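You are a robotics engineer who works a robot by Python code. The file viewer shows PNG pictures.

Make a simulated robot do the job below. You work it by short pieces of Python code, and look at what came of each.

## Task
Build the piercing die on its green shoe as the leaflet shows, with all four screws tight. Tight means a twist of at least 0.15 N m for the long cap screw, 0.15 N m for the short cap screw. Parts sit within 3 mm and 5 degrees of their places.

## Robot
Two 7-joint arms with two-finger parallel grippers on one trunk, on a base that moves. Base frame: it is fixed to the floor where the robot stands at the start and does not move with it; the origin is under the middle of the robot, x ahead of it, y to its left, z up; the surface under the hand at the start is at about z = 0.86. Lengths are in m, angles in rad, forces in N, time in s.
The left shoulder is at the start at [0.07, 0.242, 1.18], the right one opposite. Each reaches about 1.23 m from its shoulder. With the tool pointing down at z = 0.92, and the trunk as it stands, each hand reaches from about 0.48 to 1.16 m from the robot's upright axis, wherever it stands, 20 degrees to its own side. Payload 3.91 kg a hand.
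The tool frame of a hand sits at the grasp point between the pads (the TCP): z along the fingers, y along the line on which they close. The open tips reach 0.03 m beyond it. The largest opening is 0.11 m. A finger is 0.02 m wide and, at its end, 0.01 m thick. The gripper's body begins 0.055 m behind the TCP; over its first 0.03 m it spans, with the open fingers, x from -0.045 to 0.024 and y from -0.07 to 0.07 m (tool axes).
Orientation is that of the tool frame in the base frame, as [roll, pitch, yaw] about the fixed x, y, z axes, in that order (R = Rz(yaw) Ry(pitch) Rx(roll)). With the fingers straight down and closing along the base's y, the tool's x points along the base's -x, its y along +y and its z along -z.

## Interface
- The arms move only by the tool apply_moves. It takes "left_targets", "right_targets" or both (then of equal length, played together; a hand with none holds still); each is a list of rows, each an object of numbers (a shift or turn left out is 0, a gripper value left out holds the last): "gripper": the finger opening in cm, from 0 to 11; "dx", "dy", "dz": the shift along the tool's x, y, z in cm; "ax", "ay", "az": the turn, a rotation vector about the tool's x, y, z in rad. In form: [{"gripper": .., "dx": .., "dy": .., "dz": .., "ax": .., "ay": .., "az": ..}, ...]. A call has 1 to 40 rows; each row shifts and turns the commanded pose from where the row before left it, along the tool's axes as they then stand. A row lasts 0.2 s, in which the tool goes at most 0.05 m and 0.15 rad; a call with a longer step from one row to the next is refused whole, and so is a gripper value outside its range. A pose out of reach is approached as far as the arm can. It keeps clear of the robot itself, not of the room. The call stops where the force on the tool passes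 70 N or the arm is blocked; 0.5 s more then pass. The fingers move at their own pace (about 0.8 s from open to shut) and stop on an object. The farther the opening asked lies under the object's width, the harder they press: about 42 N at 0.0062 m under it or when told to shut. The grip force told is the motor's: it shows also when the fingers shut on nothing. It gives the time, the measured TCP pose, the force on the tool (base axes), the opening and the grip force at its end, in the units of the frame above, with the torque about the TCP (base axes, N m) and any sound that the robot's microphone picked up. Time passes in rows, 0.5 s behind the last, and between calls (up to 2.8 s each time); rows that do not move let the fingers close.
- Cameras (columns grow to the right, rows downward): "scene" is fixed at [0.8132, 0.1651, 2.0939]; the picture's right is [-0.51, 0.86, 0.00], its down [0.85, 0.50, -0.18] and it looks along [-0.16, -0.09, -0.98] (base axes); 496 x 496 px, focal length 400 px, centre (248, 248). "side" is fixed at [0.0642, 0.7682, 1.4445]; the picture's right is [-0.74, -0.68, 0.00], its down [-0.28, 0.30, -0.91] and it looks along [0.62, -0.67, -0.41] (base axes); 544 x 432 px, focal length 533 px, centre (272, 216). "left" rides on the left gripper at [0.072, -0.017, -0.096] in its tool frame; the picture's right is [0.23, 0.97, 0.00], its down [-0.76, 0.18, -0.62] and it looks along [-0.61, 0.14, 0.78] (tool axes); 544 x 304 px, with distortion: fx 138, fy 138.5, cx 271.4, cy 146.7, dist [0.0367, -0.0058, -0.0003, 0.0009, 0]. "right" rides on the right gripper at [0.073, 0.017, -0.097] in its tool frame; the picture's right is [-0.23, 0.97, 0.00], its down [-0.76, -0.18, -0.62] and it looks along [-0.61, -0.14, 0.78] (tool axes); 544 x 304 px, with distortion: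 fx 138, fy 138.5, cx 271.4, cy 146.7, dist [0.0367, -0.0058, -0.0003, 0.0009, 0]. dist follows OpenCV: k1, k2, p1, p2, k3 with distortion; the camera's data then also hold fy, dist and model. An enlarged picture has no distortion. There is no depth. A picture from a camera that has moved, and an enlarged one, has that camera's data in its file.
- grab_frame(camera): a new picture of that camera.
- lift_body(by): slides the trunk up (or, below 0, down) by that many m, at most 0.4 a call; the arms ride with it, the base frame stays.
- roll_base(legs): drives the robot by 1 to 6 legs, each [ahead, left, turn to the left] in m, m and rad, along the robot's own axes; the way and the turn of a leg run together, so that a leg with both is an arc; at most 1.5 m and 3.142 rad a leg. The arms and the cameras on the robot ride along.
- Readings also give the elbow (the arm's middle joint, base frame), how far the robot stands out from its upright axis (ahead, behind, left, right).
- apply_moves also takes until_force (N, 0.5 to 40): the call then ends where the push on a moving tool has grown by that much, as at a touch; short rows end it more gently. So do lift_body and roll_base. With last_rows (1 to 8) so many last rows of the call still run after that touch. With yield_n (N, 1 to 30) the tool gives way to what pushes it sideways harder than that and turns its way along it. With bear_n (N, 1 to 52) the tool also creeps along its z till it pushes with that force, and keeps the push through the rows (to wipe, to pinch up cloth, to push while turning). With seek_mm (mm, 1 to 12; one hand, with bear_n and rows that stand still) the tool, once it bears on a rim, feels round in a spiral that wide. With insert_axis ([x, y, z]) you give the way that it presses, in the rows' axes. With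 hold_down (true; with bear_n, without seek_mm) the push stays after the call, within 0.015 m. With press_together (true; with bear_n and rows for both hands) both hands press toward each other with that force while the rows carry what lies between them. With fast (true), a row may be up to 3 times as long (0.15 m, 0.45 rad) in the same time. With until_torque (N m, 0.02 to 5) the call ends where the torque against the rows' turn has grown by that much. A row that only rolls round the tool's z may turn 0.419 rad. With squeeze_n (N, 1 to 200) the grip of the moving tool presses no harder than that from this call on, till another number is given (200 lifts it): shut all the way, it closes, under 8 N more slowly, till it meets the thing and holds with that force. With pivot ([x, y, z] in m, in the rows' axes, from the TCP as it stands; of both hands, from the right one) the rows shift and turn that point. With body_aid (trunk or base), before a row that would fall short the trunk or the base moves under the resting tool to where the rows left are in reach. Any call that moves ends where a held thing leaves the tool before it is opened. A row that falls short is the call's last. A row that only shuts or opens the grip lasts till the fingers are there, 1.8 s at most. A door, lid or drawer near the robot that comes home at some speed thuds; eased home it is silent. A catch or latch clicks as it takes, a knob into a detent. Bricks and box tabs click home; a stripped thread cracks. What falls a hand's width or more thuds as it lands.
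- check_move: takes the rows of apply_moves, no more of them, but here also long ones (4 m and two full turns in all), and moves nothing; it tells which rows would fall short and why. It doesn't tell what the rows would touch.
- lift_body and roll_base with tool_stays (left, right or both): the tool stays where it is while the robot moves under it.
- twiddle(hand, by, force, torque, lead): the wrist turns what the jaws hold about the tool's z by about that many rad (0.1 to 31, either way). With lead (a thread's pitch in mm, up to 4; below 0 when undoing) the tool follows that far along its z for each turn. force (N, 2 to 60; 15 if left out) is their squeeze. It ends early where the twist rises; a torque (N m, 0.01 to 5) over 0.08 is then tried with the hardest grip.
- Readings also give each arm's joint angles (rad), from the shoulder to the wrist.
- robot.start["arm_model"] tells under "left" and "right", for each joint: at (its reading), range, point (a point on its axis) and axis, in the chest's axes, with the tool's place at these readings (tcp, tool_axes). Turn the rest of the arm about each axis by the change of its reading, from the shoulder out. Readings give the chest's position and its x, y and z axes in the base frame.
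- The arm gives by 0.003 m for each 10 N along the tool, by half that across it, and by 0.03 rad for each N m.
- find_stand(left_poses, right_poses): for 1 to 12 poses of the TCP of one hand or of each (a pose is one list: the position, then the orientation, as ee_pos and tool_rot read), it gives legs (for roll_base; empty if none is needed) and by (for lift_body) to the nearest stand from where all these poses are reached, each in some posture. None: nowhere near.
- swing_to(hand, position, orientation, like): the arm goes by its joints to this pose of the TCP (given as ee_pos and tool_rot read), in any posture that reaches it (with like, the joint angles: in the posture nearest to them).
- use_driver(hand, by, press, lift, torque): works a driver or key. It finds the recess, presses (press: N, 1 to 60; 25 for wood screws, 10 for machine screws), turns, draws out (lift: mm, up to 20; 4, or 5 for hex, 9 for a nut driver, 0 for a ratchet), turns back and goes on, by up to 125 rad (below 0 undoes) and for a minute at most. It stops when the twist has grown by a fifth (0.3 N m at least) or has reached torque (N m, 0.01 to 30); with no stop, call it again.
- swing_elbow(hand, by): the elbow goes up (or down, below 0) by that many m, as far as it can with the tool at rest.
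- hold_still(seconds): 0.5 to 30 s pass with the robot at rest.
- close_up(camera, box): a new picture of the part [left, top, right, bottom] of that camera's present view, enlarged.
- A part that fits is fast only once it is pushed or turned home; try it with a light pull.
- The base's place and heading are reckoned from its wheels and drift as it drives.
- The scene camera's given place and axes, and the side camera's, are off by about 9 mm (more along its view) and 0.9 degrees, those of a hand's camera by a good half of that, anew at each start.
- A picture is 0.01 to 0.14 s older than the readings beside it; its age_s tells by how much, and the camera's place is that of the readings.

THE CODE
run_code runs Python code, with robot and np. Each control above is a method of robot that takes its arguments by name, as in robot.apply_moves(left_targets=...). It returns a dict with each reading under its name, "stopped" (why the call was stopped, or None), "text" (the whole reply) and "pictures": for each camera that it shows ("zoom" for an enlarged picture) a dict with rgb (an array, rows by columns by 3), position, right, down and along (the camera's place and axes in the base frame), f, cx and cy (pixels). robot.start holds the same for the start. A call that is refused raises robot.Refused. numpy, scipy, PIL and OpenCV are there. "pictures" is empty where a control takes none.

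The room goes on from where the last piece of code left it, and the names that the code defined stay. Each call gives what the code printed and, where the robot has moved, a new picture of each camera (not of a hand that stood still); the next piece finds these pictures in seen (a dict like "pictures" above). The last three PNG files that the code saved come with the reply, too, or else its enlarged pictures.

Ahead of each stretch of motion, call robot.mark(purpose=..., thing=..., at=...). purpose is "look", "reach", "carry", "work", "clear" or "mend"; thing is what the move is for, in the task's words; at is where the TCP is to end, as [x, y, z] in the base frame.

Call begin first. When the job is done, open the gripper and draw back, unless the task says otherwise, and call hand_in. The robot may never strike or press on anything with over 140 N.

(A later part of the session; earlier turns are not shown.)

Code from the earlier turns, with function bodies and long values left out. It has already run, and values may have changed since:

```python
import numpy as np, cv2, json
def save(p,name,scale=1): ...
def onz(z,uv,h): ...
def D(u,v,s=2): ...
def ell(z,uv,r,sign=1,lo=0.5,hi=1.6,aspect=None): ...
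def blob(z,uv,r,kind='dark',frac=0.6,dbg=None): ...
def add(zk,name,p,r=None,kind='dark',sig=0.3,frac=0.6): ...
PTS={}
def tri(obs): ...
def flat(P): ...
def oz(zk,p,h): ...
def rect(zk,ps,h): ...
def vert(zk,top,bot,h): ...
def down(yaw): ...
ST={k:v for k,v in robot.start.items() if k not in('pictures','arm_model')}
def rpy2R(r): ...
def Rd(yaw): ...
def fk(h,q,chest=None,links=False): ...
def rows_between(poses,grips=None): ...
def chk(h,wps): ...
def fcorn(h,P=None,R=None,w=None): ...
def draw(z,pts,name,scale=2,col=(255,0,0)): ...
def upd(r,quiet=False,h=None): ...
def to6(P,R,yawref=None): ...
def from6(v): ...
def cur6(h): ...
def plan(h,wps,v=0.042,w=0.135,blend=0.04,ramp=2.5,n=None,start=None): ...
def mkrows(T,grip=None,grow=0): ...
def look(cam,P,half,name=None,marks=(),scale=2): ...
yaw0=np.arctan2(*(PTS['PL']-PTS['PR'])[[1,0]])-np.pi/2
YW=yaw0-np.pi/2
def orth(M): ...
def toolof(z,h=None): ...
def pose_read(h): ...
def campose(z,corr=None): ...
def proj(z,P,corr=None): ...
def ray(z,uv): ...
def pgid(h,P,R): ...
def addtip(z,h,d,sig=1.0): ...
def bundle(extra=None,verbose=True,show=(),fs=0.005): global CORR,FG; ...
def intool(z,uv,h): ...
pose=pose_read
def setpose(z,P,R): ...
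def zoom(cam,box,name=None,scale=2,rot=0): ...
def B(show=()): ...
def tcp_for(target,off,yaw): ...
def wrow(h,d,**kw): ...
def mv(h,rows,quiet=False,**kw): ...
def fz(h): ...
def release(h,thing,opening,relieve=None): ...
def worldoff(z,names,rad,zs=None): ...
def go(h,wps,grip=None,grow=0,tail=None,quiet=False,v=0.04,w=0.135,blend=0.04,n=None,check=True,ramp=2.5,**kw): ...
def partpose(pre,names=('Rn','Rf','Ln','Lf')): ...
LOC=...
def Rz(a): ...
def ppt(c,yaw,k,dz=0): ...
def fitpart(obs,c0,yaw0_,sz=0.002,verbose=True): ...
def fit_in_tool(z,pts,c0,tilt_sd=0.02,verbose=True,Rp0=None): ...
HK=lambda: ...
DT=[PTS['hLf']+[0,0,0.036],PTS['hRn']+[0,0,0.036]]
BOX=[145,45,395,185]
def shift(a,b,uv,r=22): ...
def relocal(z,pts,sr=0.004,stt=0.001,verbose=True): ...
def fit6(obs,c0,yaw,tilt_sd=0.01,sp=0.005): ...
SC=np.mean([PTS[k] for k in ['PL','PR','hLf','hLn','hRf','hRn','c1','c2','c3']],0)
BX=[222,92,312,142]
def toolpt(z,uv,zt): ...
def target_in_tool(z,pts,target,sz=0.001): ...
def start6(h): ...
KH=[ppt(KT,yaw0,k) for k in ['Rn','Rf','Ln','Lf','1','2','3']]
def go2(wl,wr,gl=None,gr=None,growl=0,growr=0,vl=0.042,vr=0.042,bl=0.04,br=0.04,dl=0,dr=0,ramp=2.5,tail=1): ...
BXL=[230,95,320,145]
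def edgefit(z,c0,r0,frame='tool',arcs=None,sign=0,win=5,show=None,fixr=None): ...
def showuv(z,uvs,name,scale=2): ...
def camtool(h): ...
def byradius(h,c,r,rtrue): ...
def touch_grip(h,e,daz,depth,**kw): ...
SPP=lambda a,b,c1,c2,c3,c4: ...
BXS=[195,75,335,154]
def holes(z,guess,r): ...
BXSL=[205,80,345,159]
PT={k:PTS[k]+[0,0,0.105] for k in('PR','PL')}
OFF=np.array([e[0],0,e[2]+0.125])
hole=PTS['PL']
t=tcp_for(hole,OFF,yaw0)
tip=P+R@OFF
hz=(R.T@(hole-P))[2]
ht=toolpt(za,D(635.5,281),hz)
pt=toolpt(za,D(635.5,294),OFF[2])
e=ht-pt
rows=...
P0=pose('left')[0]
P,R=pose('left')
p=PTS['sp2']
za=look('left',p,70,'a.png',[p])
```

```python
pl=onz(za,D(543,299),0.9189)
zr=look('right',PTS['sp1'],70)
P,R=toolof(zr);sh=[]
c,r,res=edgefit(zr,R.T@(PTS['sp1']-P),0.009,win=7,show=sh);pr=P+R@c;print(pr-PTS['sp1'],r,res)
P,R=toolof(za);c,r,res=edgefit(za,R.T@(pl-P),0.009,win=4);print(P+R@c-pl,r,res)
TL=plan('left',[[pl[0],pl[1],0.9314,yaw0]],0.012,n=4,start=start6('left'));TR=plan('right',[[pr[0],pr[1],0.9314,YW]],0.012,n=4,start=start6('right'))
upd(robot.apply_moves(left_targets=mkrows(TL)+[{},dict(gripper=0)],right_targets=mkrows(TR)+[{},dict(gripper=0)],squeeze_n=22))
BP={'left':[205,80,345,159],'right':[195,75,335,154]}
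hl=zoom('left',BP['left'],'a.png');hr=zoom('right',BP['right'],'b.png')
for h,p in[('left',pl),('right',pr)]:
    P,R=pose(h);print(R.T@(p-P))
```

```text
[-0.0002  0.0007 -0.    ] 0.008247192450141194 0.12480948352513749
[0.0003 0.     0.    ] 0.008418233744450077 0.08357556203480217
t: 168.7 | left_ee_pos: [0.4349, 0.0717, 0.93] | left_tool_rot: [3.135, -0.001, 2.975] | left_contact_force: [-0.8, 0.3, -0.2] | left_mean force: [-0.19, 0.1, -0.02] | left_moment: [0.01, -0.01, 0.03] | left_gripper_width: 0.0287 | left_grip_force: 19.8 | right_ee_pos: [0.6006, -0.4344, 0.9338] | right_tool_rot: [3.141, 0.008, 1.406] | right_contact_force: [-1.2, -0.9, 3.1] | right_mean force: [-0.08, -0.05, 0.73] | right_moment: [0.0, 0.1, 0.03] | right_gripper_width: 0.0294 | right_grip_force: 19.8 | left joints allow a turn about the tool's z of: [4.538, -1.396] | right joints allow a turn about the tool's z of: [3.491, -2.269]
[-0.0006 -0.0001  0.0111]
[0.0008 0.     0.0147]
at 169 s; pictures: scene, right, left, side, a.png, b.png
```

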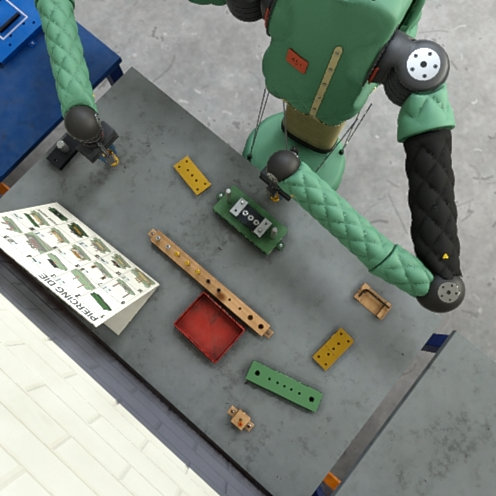

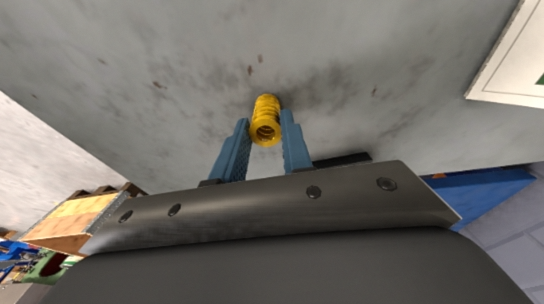

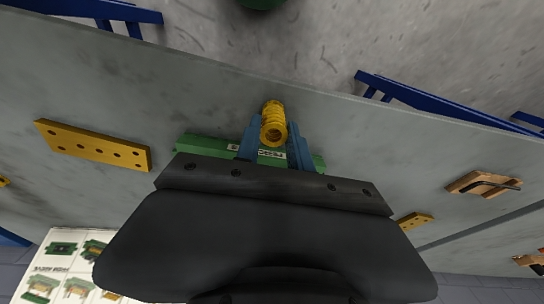

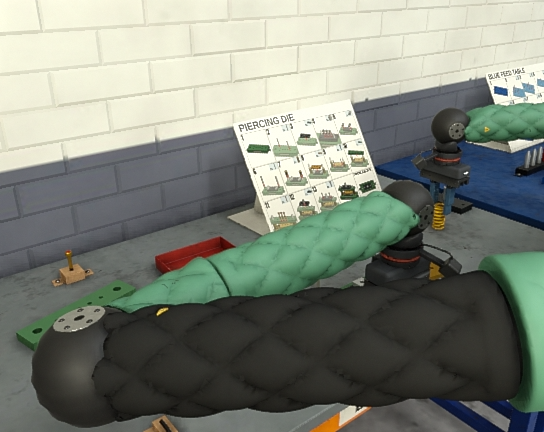

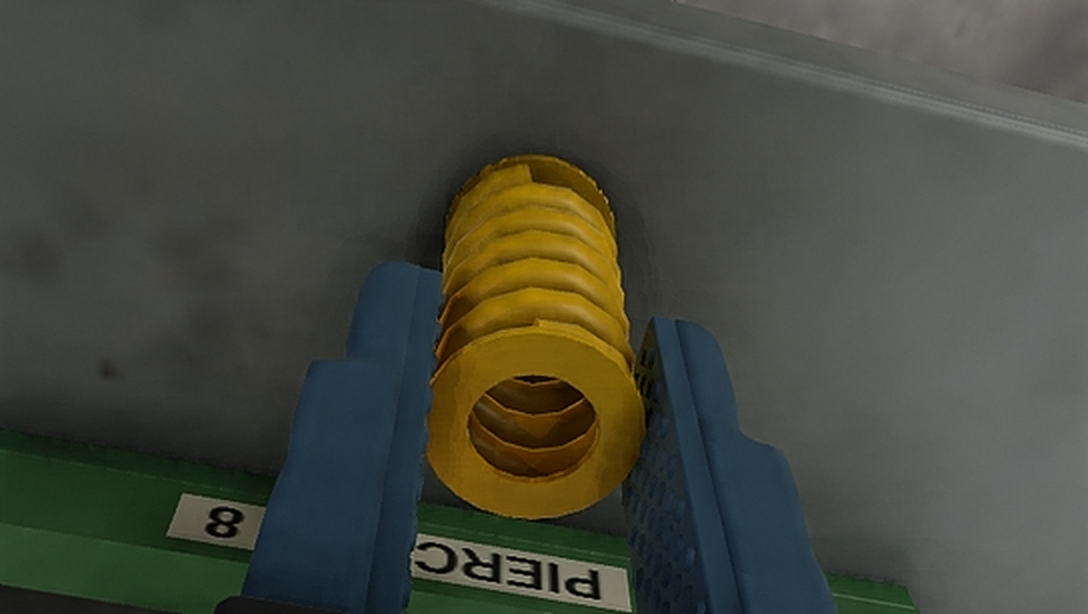

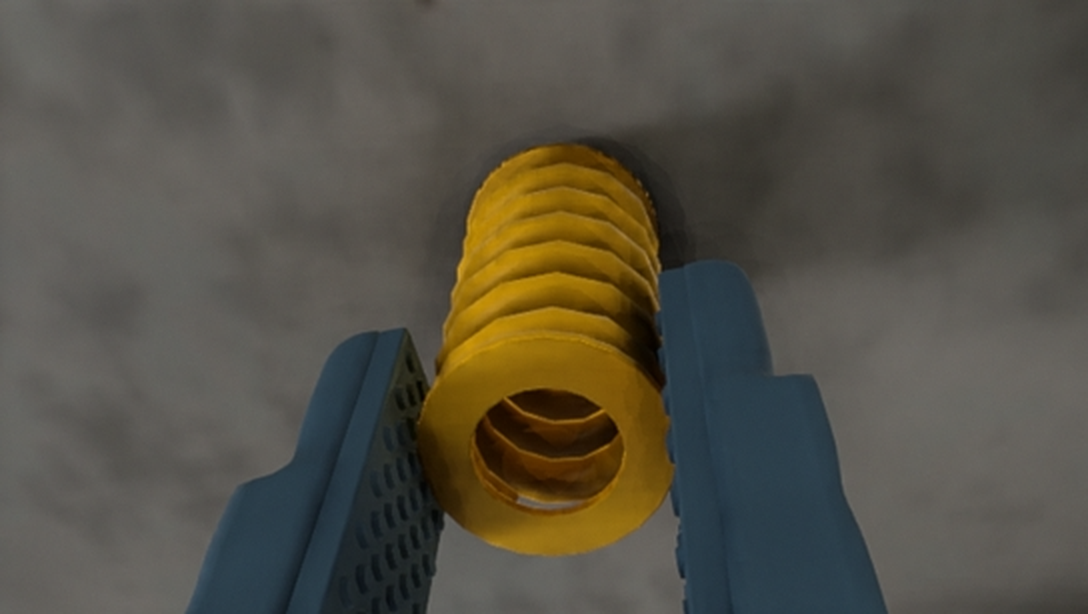

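```python
def spring_in_tool(h,z,zt):
    c,r,res=edgefit(z,toolpt(z,z['guess'],zt),0.0085,win=4);print('spring top',c,r,res);return c
hl['guess']=D(533,427);hr['guess']=D(548,451)
sl=spring_in_tool('left',hl,0.0115);sr=spring_in_tool('right',hr,0.0143)
P,R=pose('left');OFFL=sl+R.T@np.array([0,0,-0.0594]);P,R=pose('right');OFFR=sr+R.T@np.array([0,0,-0.0594]);print(OFFL,OFFR)
P,R=pose('left');t=tcp_for(PT['PL'],OFFL,yaw0)
robot.mark(purpose='carry',thing='first spring',at=[t[0],t[1],0.958])
go('left',[[P[0]+0.005,P[1]+0.002,1.04,yaw0],[t[0]-0.03,t[1]-0.014,1.088,yaw0],[t[0],t[1],1.085,yaw0],[t[0],t[1],t[2]+0.007,yaw0]],blend=[0.05,0.02,0.008],v=0.027,ramp=3,tail=[{}])
P,R=pose('left');tip=P+R@OFFL;print('tip-top',tip-PT['PL'])
za=look('left',tip+[0,-0.02,-0.02],75,'a.png',[tip,PT['PL'],PTS['PL']]+KH)
zc=look('side',tip,45,'c.png',[tip,PT['PL']])
zs=look('scene',tip,42,'b.png',[tip,PT['PL']])
```

```text
spring top [-0.0004 -0.0005  0.0115] 0.008283749667348008 0.12034916668813254
spring top [-0.0013  0.0001  0.0143] 0.008260551756869058 0.11884505280347016
[-0.0005 -0.0009  0.0709] [-0.0008  0.      0.0737]
t: 171.6 | left_ee_pos: [0.5586, 0.1309, 1.0742] | left_tool_rot: [-3.141, 0.003, 2.973] | left_contact_force: [-0.1, -0.8, -1.3] | left_moment: [0.0, 0.02, 0.03] | left_gripper_width: 0.0287 | left_grip_force: 20.2 | left joints allow a turn about the tool's z of: [4.189, -1.745]
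  rows 13 err [ 0.6  1.   3.9  0.2 -0.6 -3. ]
tip-top [0.0008 0.0009 0.0109]
at 172 s; pictures: scene, left, side, a.png, c.png, b.png
```

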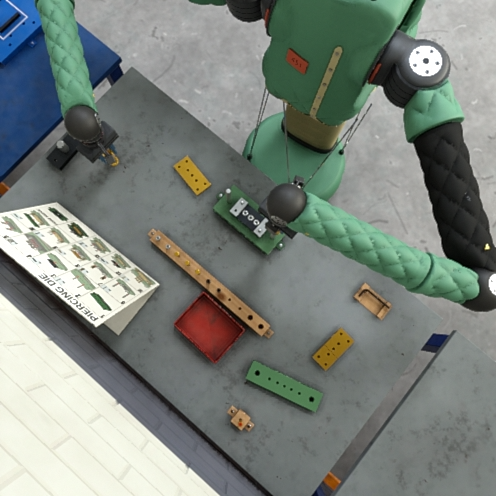

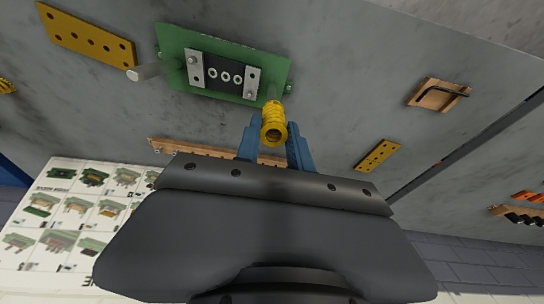

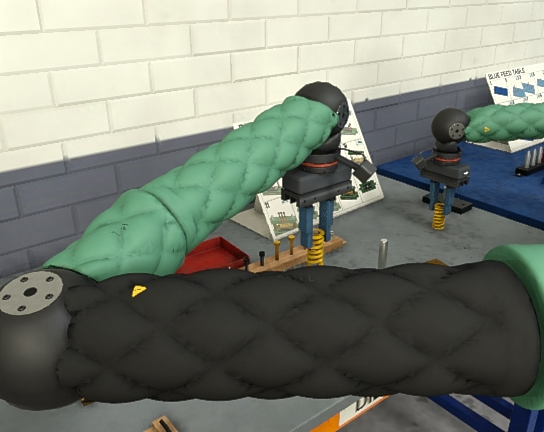

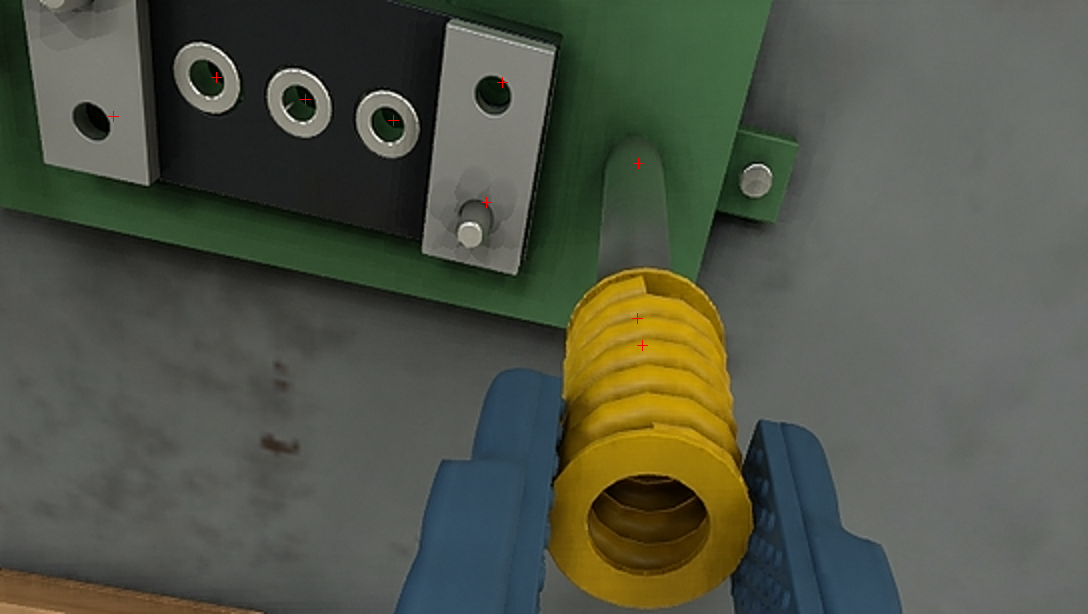

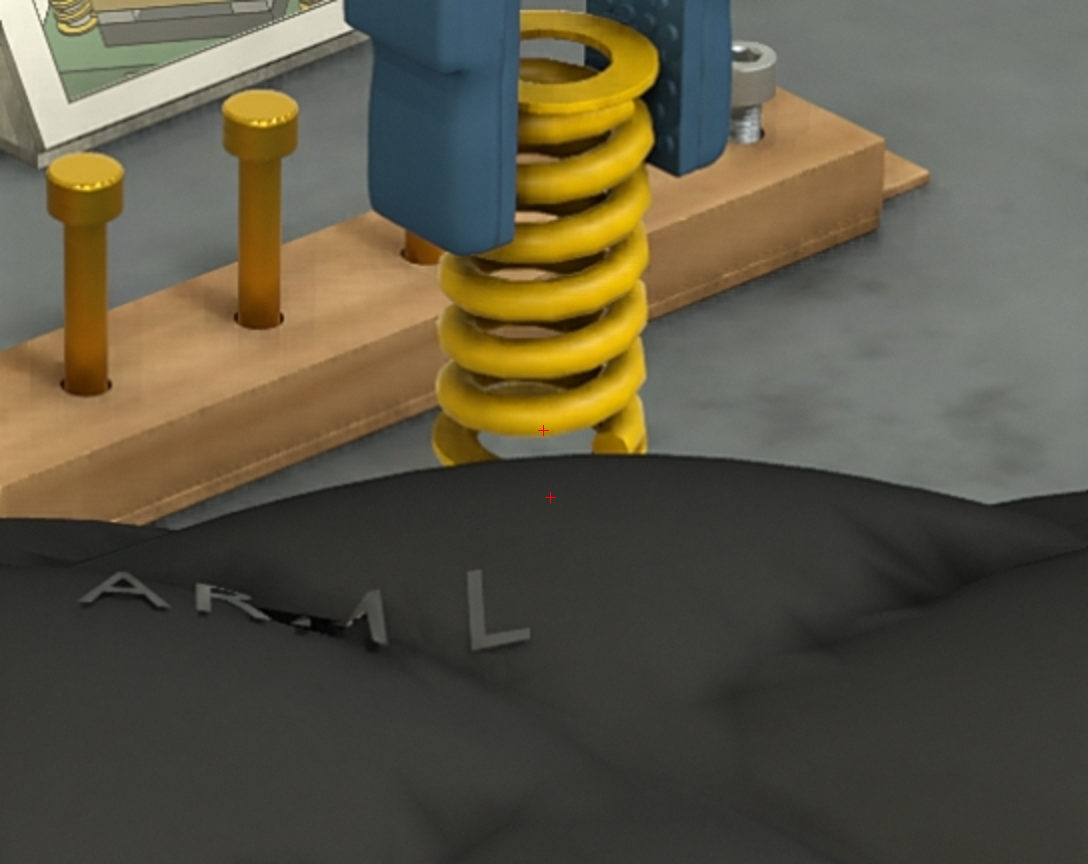

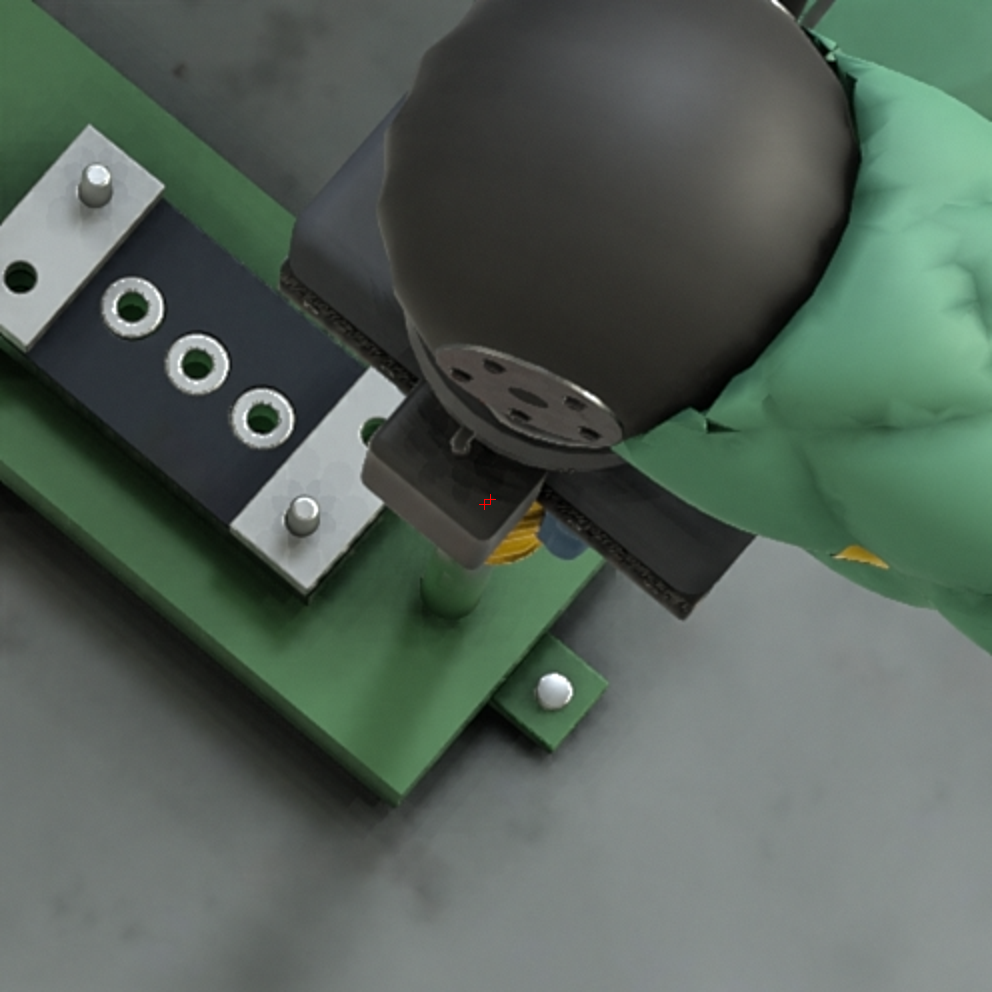

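```python
rows=[wrow('left',[-0.0004,-0.0018,-0.003])]+[wrow('left',[0,0,-0.004])]*3+[wrow('left',[0,0,-0.01])]*9+[wrow('left',[0,0,-0.003])]*6
P0=pose('left')[0]
r=mv('left',rows,until_force=7)
P,R=pose('left');print('went',P-P0,'bottom above shoe',(P+R@OFFL)[2]-0.8875)
za=look('left',PTS['PL']+[0,-0.02,0.03],90,'a.png',[PTS['PL']]+KH)
```

```text
t: 177.5 | left_ee_pos: [0.5574, 0.1289, 0.9586] | left_tool_rot: [-3.141, 0.003, 2.973] | left_contact_force: [0.6, 0.7, 2.0] | left_moment: [0.03, -0.07, -0.01] | left_gripper_width: 0.0287 | left_grip_force: 20.4 | left joints allow a turn about the tool's z of: [4.189, -1.745] | stopped in row 18 (left hand): the force on the tool changed by as much as was asked; the commanded pose now lies on the row's line, as far along as the tool got
went [-0.0012 -0.002  -0.1156] bottom above shoe 0.0002035559650142016
at 178 s; pictures: scene, left, side, a.png
```

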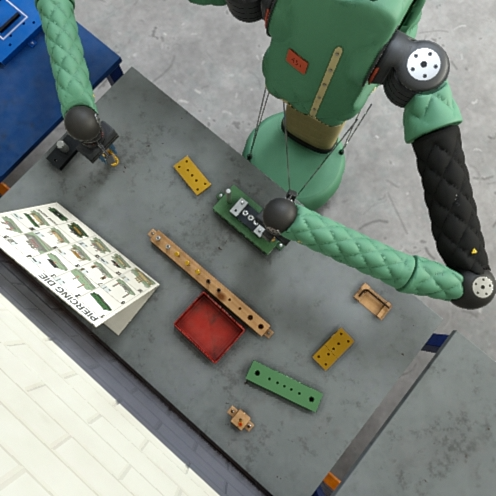

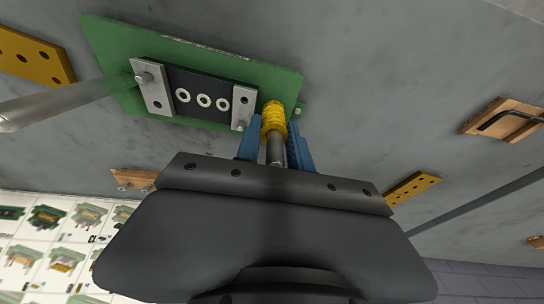

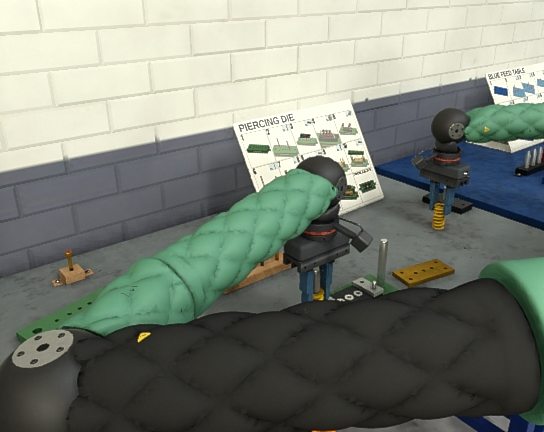

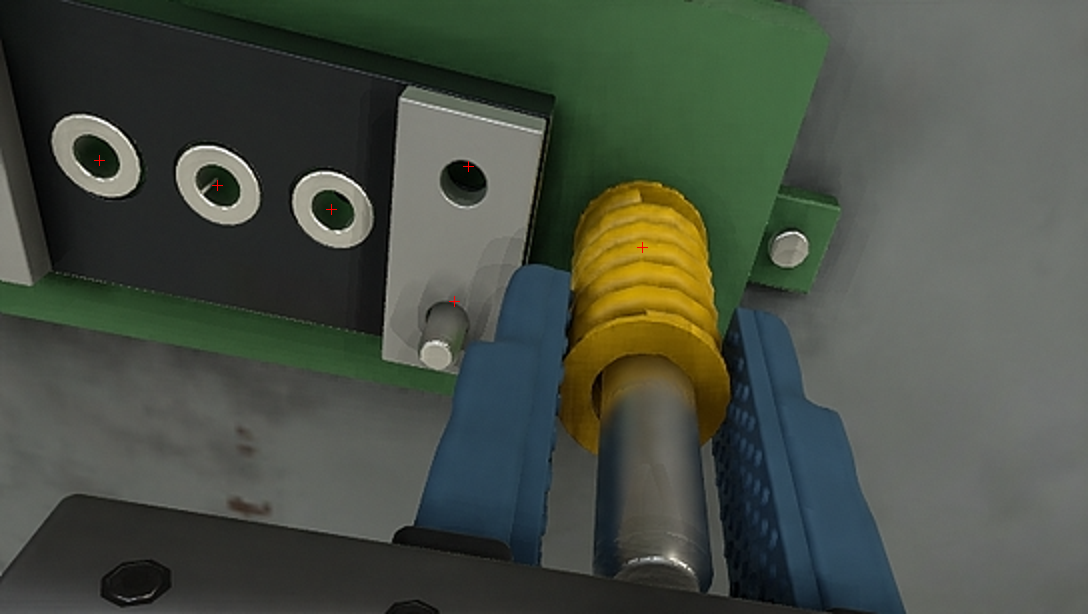

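```python
robot.mark(purpose='clear',thing='first spring',at=[0.557,0.129,0.959])
mv('left',[dict(dz=-0.03),dict(gripper=4.2)],quiet=True)
PL_,_=pose('left');P,R=pose('right');t=tcp_for(PT['PR'],OFFR,YW)
robot.mark(purpose='carry',thing='second spring',at=[t[0],t[1],0.961])
go2([[PL_[0],PL_[1],1.075,yaw0],[0.575,0.31,1.17,yaw0]],
    [[P[0],P[1]+0.005,1.02,YW],[t[0]+0.012,t[1]-0.06,1.09,YW],[t[0],t[1],1.088,YW],[t[0],t[1],t[2]+0.008,YW]],bl=0.035,br=[0.06,0.03,0.008],vl=0.035,vr=0.03,ramp=3.5)
P,R=pose('right');tip=P+R@OFFR;print('tip-top',tip-PT['PR'])
za=look('right',tip+[0,0.02,-0.02],85,'a.png',[tip,PT['PR'],PTS['PR']]+KH)
zc=look('side',tip,45,'c.png',[tip,PT['PR']])
zb=look('left',tip,45,'b.png',[tip,PT['PR']])
```

```text
t: 183.2 | left_ee_pos: [0.5774, 0.3106, 1.1678] | left_tool_rot: [-3.141, 0.003, 2.973] | left_contact_force: [-0.3, -0.9, -0.2] | left_moment: [-0.04, 0.01, 0.02] | left_gripper_width: 0.0425 | left_grip_force: 0.0 | right_ee_pos: [0.5279, -0.0403, 1.0702] | right_tool_rot: [3.136, 0.009, 1.407] | right_contact_force: [-0.2, 0.0, -2.0] | right_moment: [-0.04, 0.0, 0.01] | right_gripper_width: 0.0294 | right_grip_force: 19.9 | left joints allow a turn about the tool's z of: [3.84, -2.094] | right joints allow a turn about the tool's z of: [2.793, -3.142]
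  rows 20 errL [ 2.4  0.6 -2.2  0.2 -0.6 -3. ] errR [-1.5  1.1 -3.9  5.   5.6 -9. ]
tip-top [-0.0012  0.0004  0.0041]
at 183 s; pictures: scene, right, left, side, a.png, c.png, b.png
```

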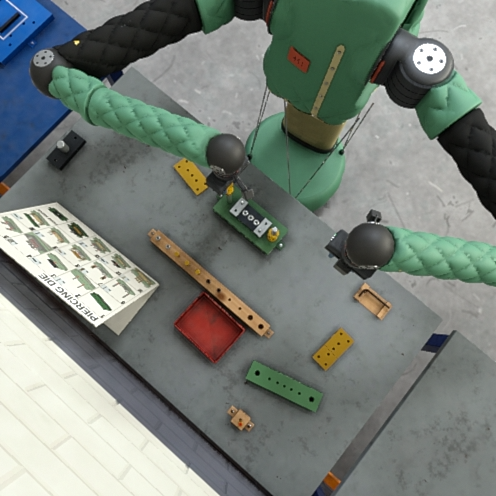

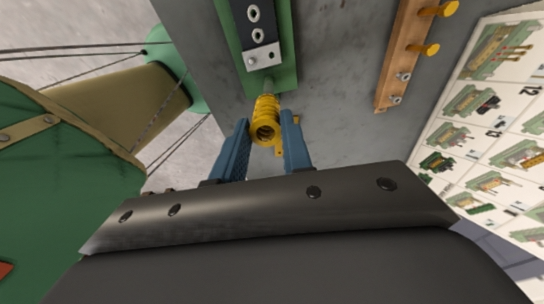

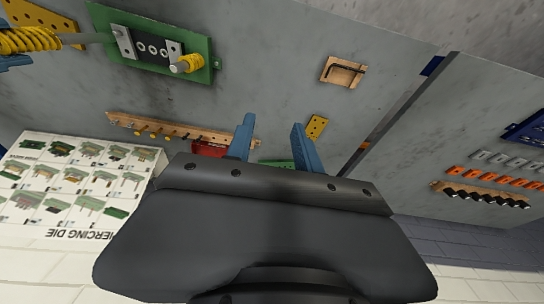

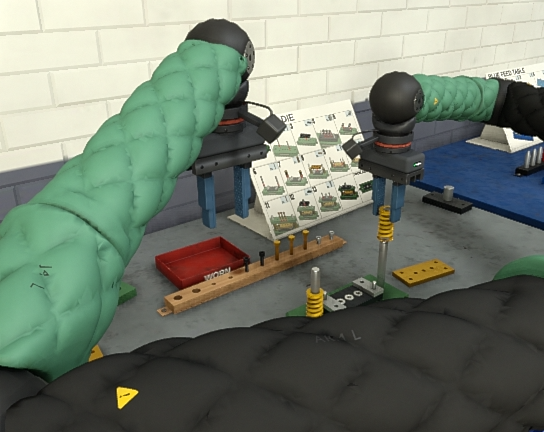

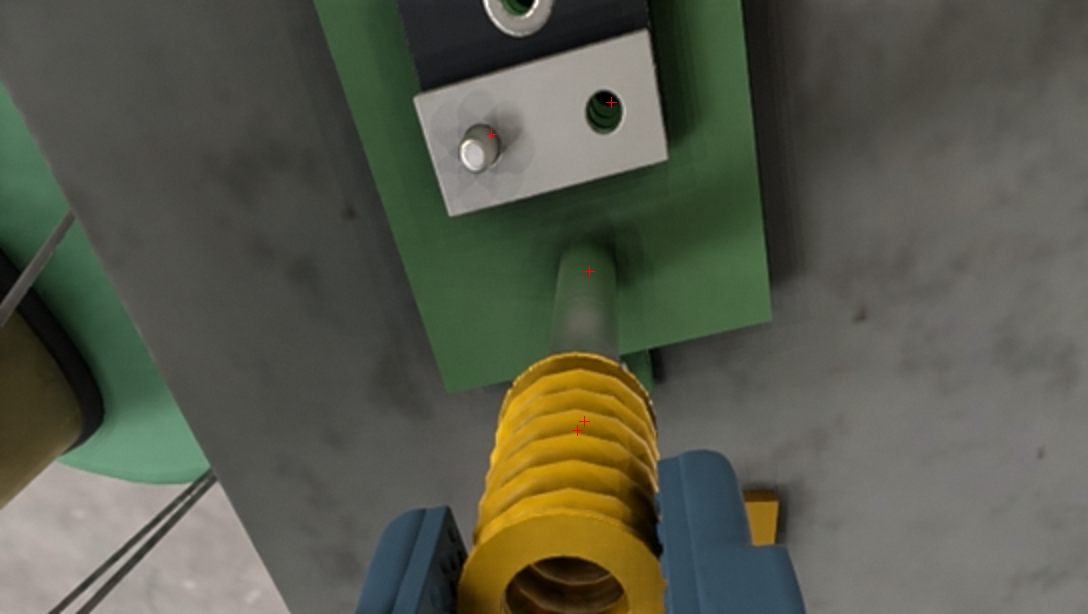

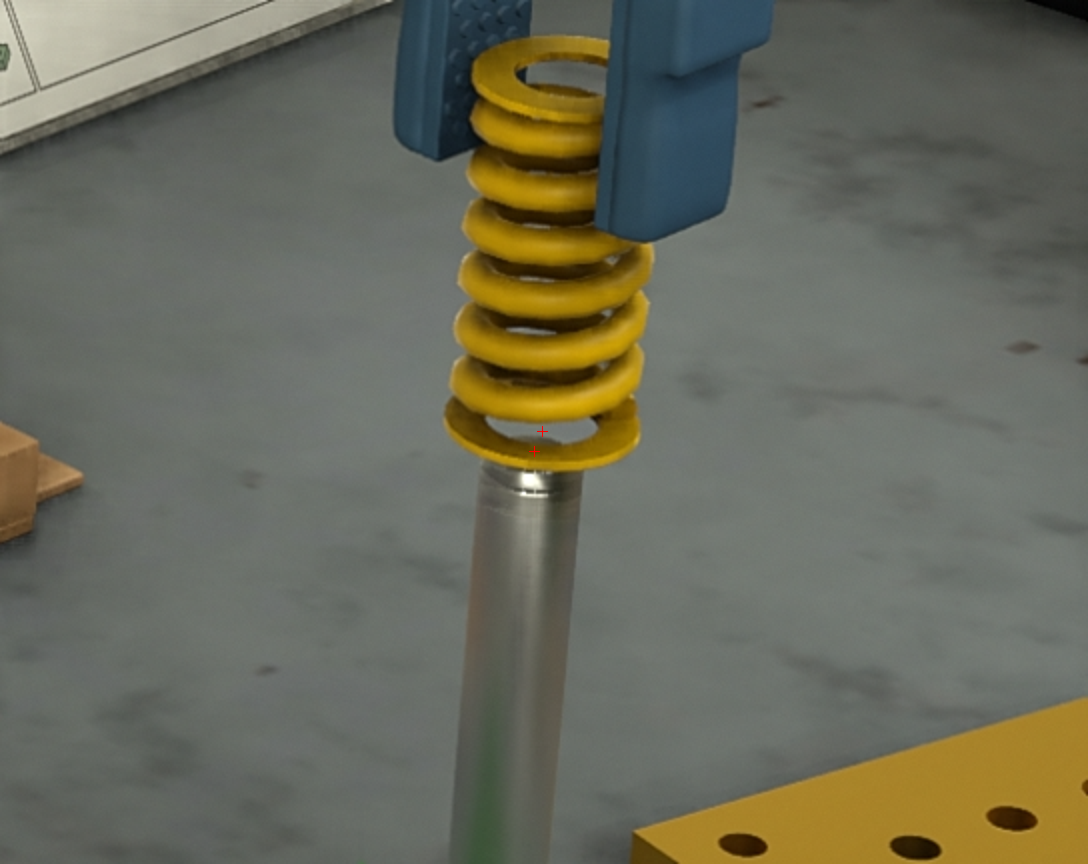

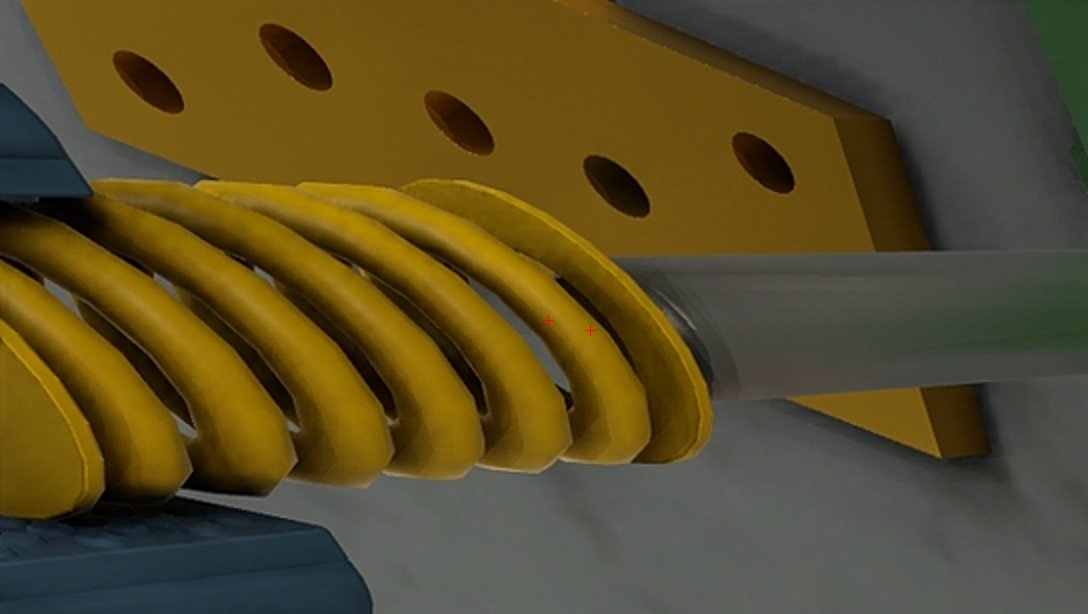

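```python
rows=[wrow('right',[0.0008,0.0006,-0.002])]+[wrow('right',[0,0,-0.004])]*2+[wrow('right',[0,0,-0.01])]*9+[wrow('right',[0,0,-0.003])]*5
P0=pose('right')[0]
r=mv('right',rows,until_force=7)
P,R=pose('right');print('went',P-P0,'bottom above shoe',(P+R@OFFR)[2]-0.8875)
zc=look('side',PTS['PR']+[0,0.02,0.04],50,'c.png',[PTS['PR']])
```

```text
t: 189.0 | right_ee_pos: [0.529, -0.0398, 0.9617] | right_tool_rot: [3.136, 0.011, 1.407] | right_contact_force: [0.5, -1.4, 0.8] | right_moment: [-0.04, -0.05, 0.02] | right_gripper_width: 0.0293 | right_grip_force: 19.7 | right joints allow a turn about the tool's z of: [2.793, -3.142] | stopped in row 17 (right hand): the force on the tool changed by as much as was asked; the commanded pose now lies on the row's line, as far along as the tool got
went [ 0.0011  0.0005 -0.1085] bottom above shoe 0.0005169577120550661
at 189 s; pictures: scene, right, side, c.png
```

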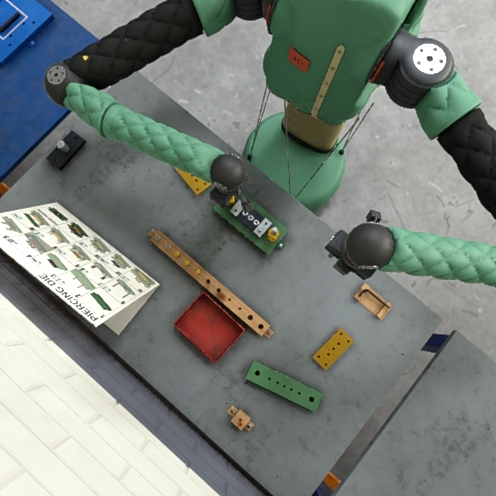

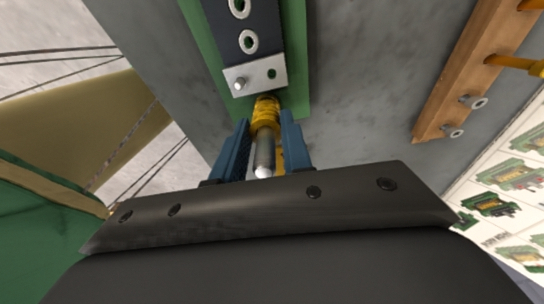

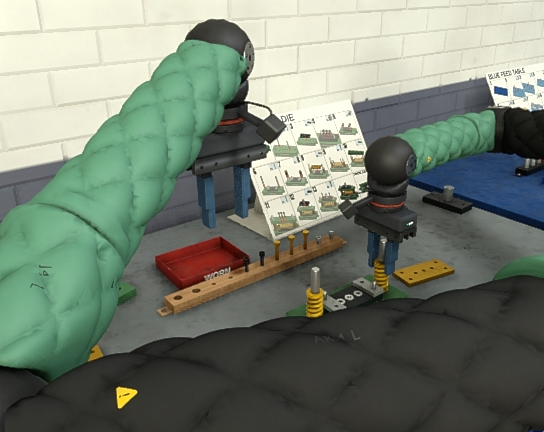

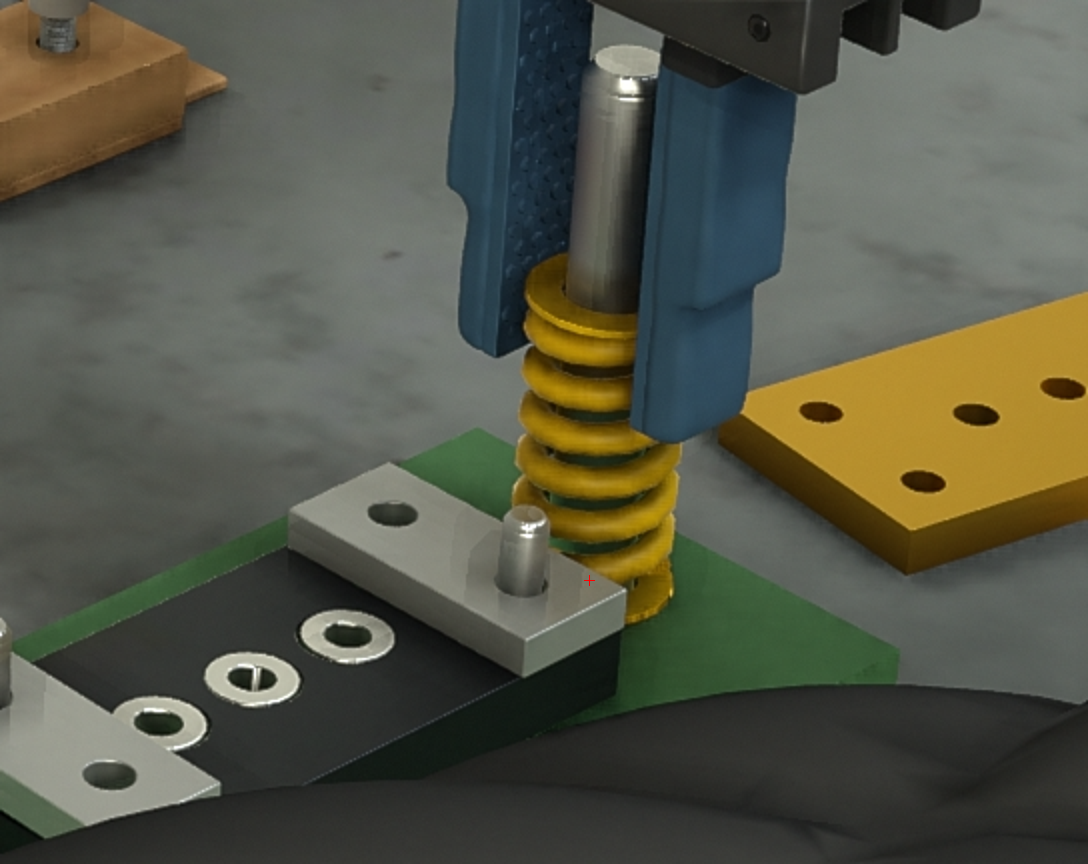

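```python
robot.mark(purpose='clear',thing='second spring',at=[0.529,-0.04,0.962])
mv('right',[dict(dz=-0.03),dict(gripper=6.6)],quiet=True)
P,R=pose('right');yc,yy=partpose('y');yh=yy-np.pi/2
robot.mark(purpose='reach',thing='yellow stripper plate',at=[yc[0],yc[1],0.89])
a=P+Rz(yaw0)@np.array([0,-0.03,0.016])
go('right',[[a[0],a[1],a[2],YW],[yc[0],yc[1],0.965,yh],[yc[0],yc[1],0.91,yh]],blend=[0.015,0.03],v=0.028,tail=[{}])
za=look('right',yc+[0.004,0.012,0],125,'a.png',[ppt(yc,yy,k) for k in ['Rn','Rf','Ln','Lf','1','2','3']])
def autoholes(z,c,y,keys,r=0.0045,frac=0.6):
    obs=[]
    for k in keys:
        W=ppt(c,y,k);u=proj(z,W);rp=np.linalg.norm(proj(z,W+[r,0,0])-u);rp=max(rp,np.linalg.norm(proj(z,W+[0,r,0])-u))
        cc,ax,an=blob(z,u,rp,frac=frac);obs.append((z,k,cc))
    return obs
obs=autoholes(za,yc,yy,['Rn','Rf','Ln','Lf','1','2','3']);print([np.round(o[2]*2,1).tolist() for o in obs])
yc2,yy2=fitpart(obs,yc,yy,sz=0.001)
zs=look('scene',SC+[0,0,0.03],45,'c.png',DT)
```

```text
t: 192.9 | right_ee_pos: [0.5128, -0.1902, 0.9079] | right_tool_rot: [3.14, -0.002, 1.215] | right_contact_force: [-0.6, -0.1, 0.5] | right_moment: [0.01, -0.05, 0.0] | right_gripper_width: 0.0665 | right_grip_force: 0.0 | right joints allow a turn about the tool's z of: [2.793, -3.142]
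  rows 10 err [ 0.   0.7 -2.1  1.4  1.6  2. ]
[[545.8, 512.3], [650.6, 494.8], [414.8, 145.4], [569.9, 105.0], [576.6, 429.2], [554.9, 352.7], [529.5, 262.1]]
fit [ 0.5116 -0.1912  0.8684 -0.3581] d mm [-1.19 -0.32 -1.09] dyaw -0.0009 res [0.1 0.  0.1 0.2 0.1 0.4 0.1]
at 193 s; pictures: scene, right, side, a.png, c.png
```

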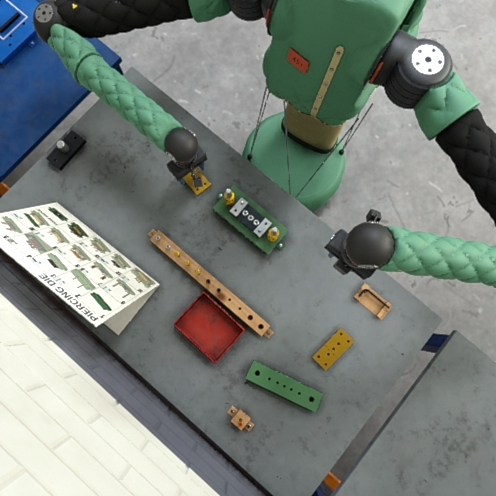

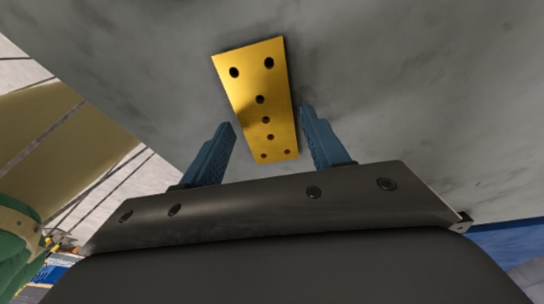

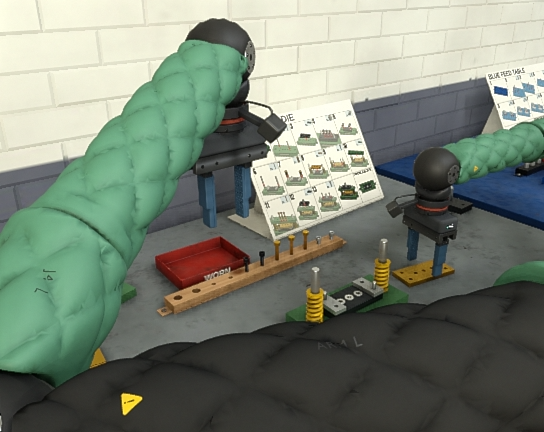

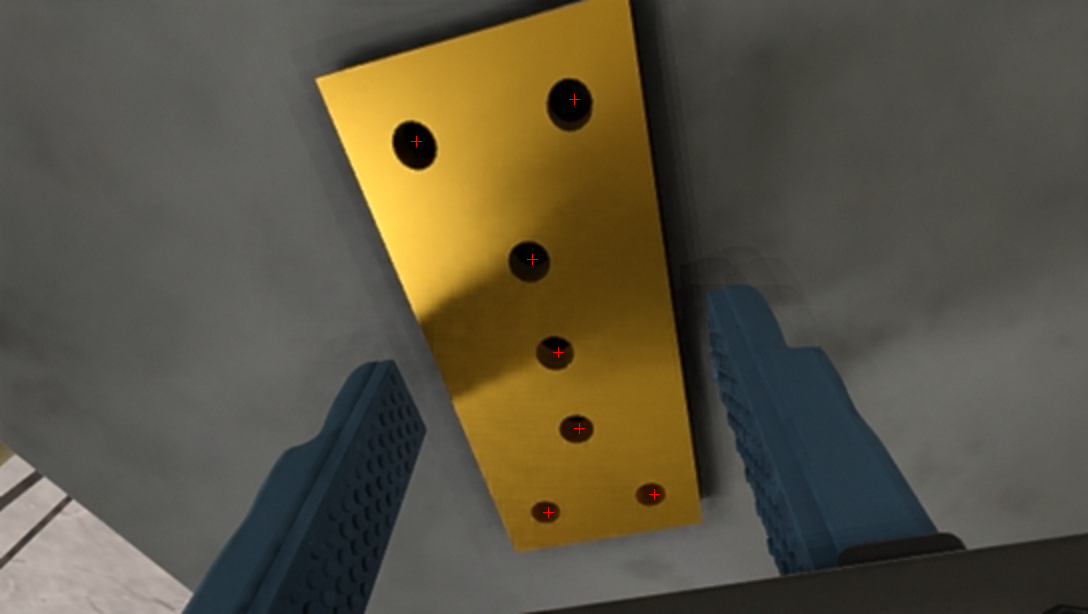

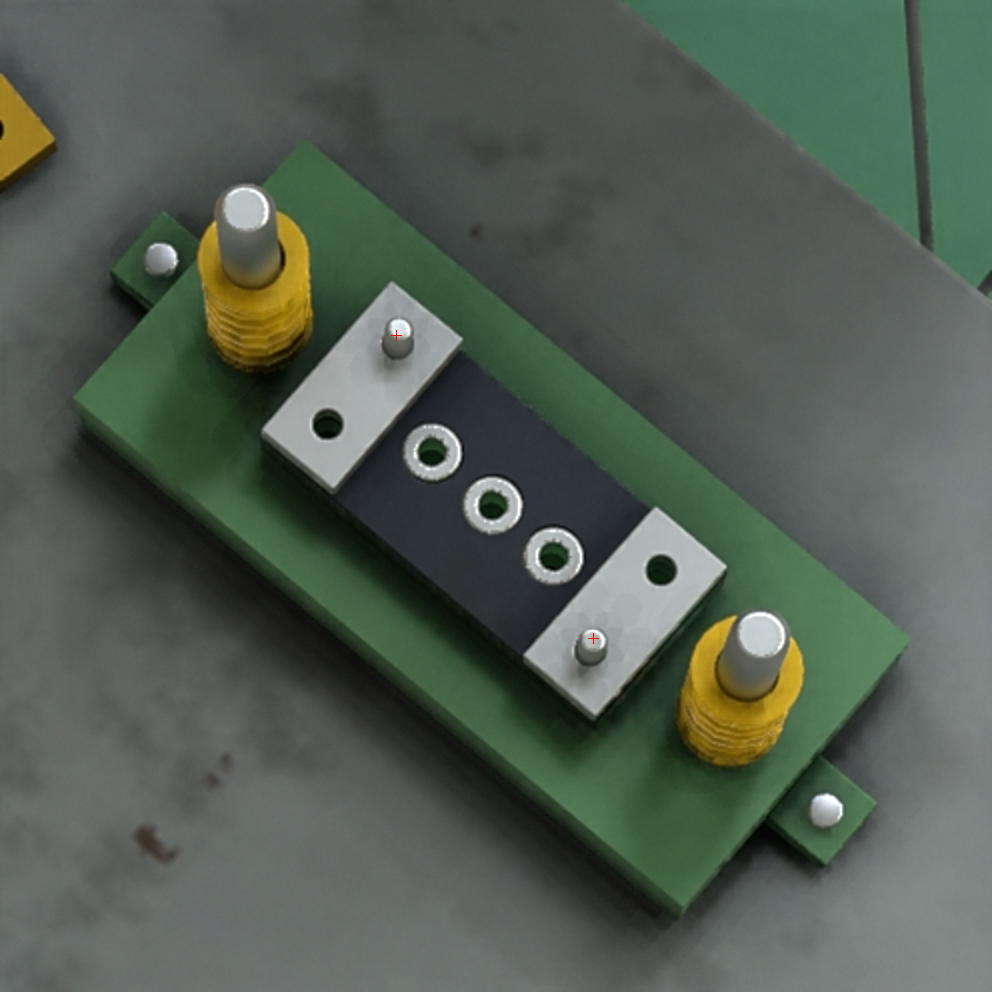

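```python
print(LOC)
print({k:np.round(v,4) for k,v in PTS.items()})
print(BOX,BX,BXS,BXL,BXSL)
print(pose('right'),pose('left'))
```

```text
{'Rn': (-0.015, -0.048), 'Rf': (0.015, -0.048), 'Ln': (-0.015, 0.048), 'Lf': (0.015, 0.048), '1': (0, -0.022), '2': (0, 0), '3': (0, 0.022), 'PR': (0, -0.087), 'PL': (0, 0.087), 'SR': (0, -0.048), 'SL': (0, 0.048), 'a': (0, -0.015), 'b': (0, 0.015)}
{'PL': array([0.5583, 0.1289, 0.8874]), 'PR': array([ 0.5293, -0.0422,  0.8874]), 'bt1': array([ 0.6439, -0.0043,  0.8737]), 'bt2': array([ 0.4407, -0.4478,  0.8737]), 'c1': array([0.5401, 0.0217, 0.8875]), 'c2': array([0.5438, 0.0433, 0.8875]), 'c3': array([0.5475, 0.065 , 0.8875]), 'dw1': array([0.7887, 0.1155, 0.9193]), 'dw2': array([0.7958, 0.1557, 0.9194]), 'gA1': array([ 0.6374, -0.299 ,  0.8675]), 'gA2': array([ 0.6292, -0.2703,  0.8674]), 'gB1': array([ 1.0307, -0.0383,  0.8675]), 'gB2': array([ 1.0336, -0.0086,  0.8675]), 'hLf': array([0.5666, 0.088 , 0.8875]), 'hLn': array([0.5371, 0.093 , 0.8875]), 'hRf': array([ 0.5506, -0.0063,  0.8875]), 'hRn': array([ 0.5211, -0.0014,  0.8875]), 'k1': array([ 0.7161, -0.3554,  0.8736]), 'k2': array([ 0.7196, -0.3338,  0.8736]), 'k3': array([ 0.7233, -0.3128,  0.8736]), 'kLf': array([ 0.7427, -0.2896,  0.8737]), 'kLn': array([ 0.7133, -0.2843,  0.8737]), 'kRf': array([ 0.7262, -0.3838,  0.8736]), 'kRn': array([ 0.6967, -0.3786,  0.8736]), 'ls1': array([0.7753, 0.0346, 0.911 ]), 'ls2': array([0.7819, 0.0755, 0.9112]), 'pl1': array([0.8027, 0.1954, 0.9882]), 'pl2': array([0.8091, 0.2363, 0.9887]), 'pu1': array([ 0.7543, -0.0865,  0.9229]), 'pu2': array([ 0.7612, -0.0459,  0.9232]), 'pu3': array([ 0.7681, -0.0057,  0.923 ]), 'shF': array([ 0.6953, -0.5855,  0.8776]), 'shN': array([ 0.6002, -0.5743,  0.8776]), 'shk': array([ 0.6477, -0.5792,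  0.9145]), 'sp1': array([ 0.601 , -0.4344,  0.9191]), 'ss1': array([ 0.7409, -0.1672,  0.8951]), 'ss2': array([ 0.7474, -0.1266,  0.8958]), 'x1': array([0.7051, 0.4554, 0.8695]), 'x2': array([0.7553, 0.4569, 0.8695]), 'x3': array([0.7974, 0.4295, 0.8695]), 'x4': array([0.8055, 0.4583, 0.8695]), 'y1': array([ 0.5051, -0.2115,  0.8695]), 'y2': array([ 0.5128, -0.1909,  0.8695]), 'y3': array([ 0.5205, -0.1704,  0.8695]), 'yLf': array([ 0.5435, -0.1513,  0.8695]), 'yLn': array([ 0.5155, -0.1408,  0.8695]), 'yRf': array([ 0.5101, -0.241 ,  0.8695]), 'yRn': array([ 0.482 , -0.2305,  0.8695]), 'sp2': array([0.4347, 0.072 , 0.9189]), 'bt3': array([1.075 , 0.1796, 0.8735])}
[145, 45, 395, 185] [222, 92, 312, 142] [195, 75, 335, 154] [230, 95, 320, 145] [205, 80, 345, 159]
(array([ 0.5128, -0.1902,  0.9079]), array([[ 0.3483,  0.9374,  0.0022],
       [ 0.9374, -0.3483,  0.0013],
       [ 0.002 ,  0.0016, -1.    ]])) (array([0.5776, 0.3082, 1.1697]), array([[-0.9858,  0.1678,  0.0029],
       [ 0.1678,  0.9858, -0.0011],
       [-0.003 , -0.0006, -1.    ]]))
at 193 s; pictures: none, as the robot has not moved
```

```python
z=zoom('right',BOX,'a.png')
z2=look('side',yc2,60,'b.png')
print(z['rgb'].shape)
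```

```text
(307, 544, 3)
at 193 s; pictures: a.png, b.png
```

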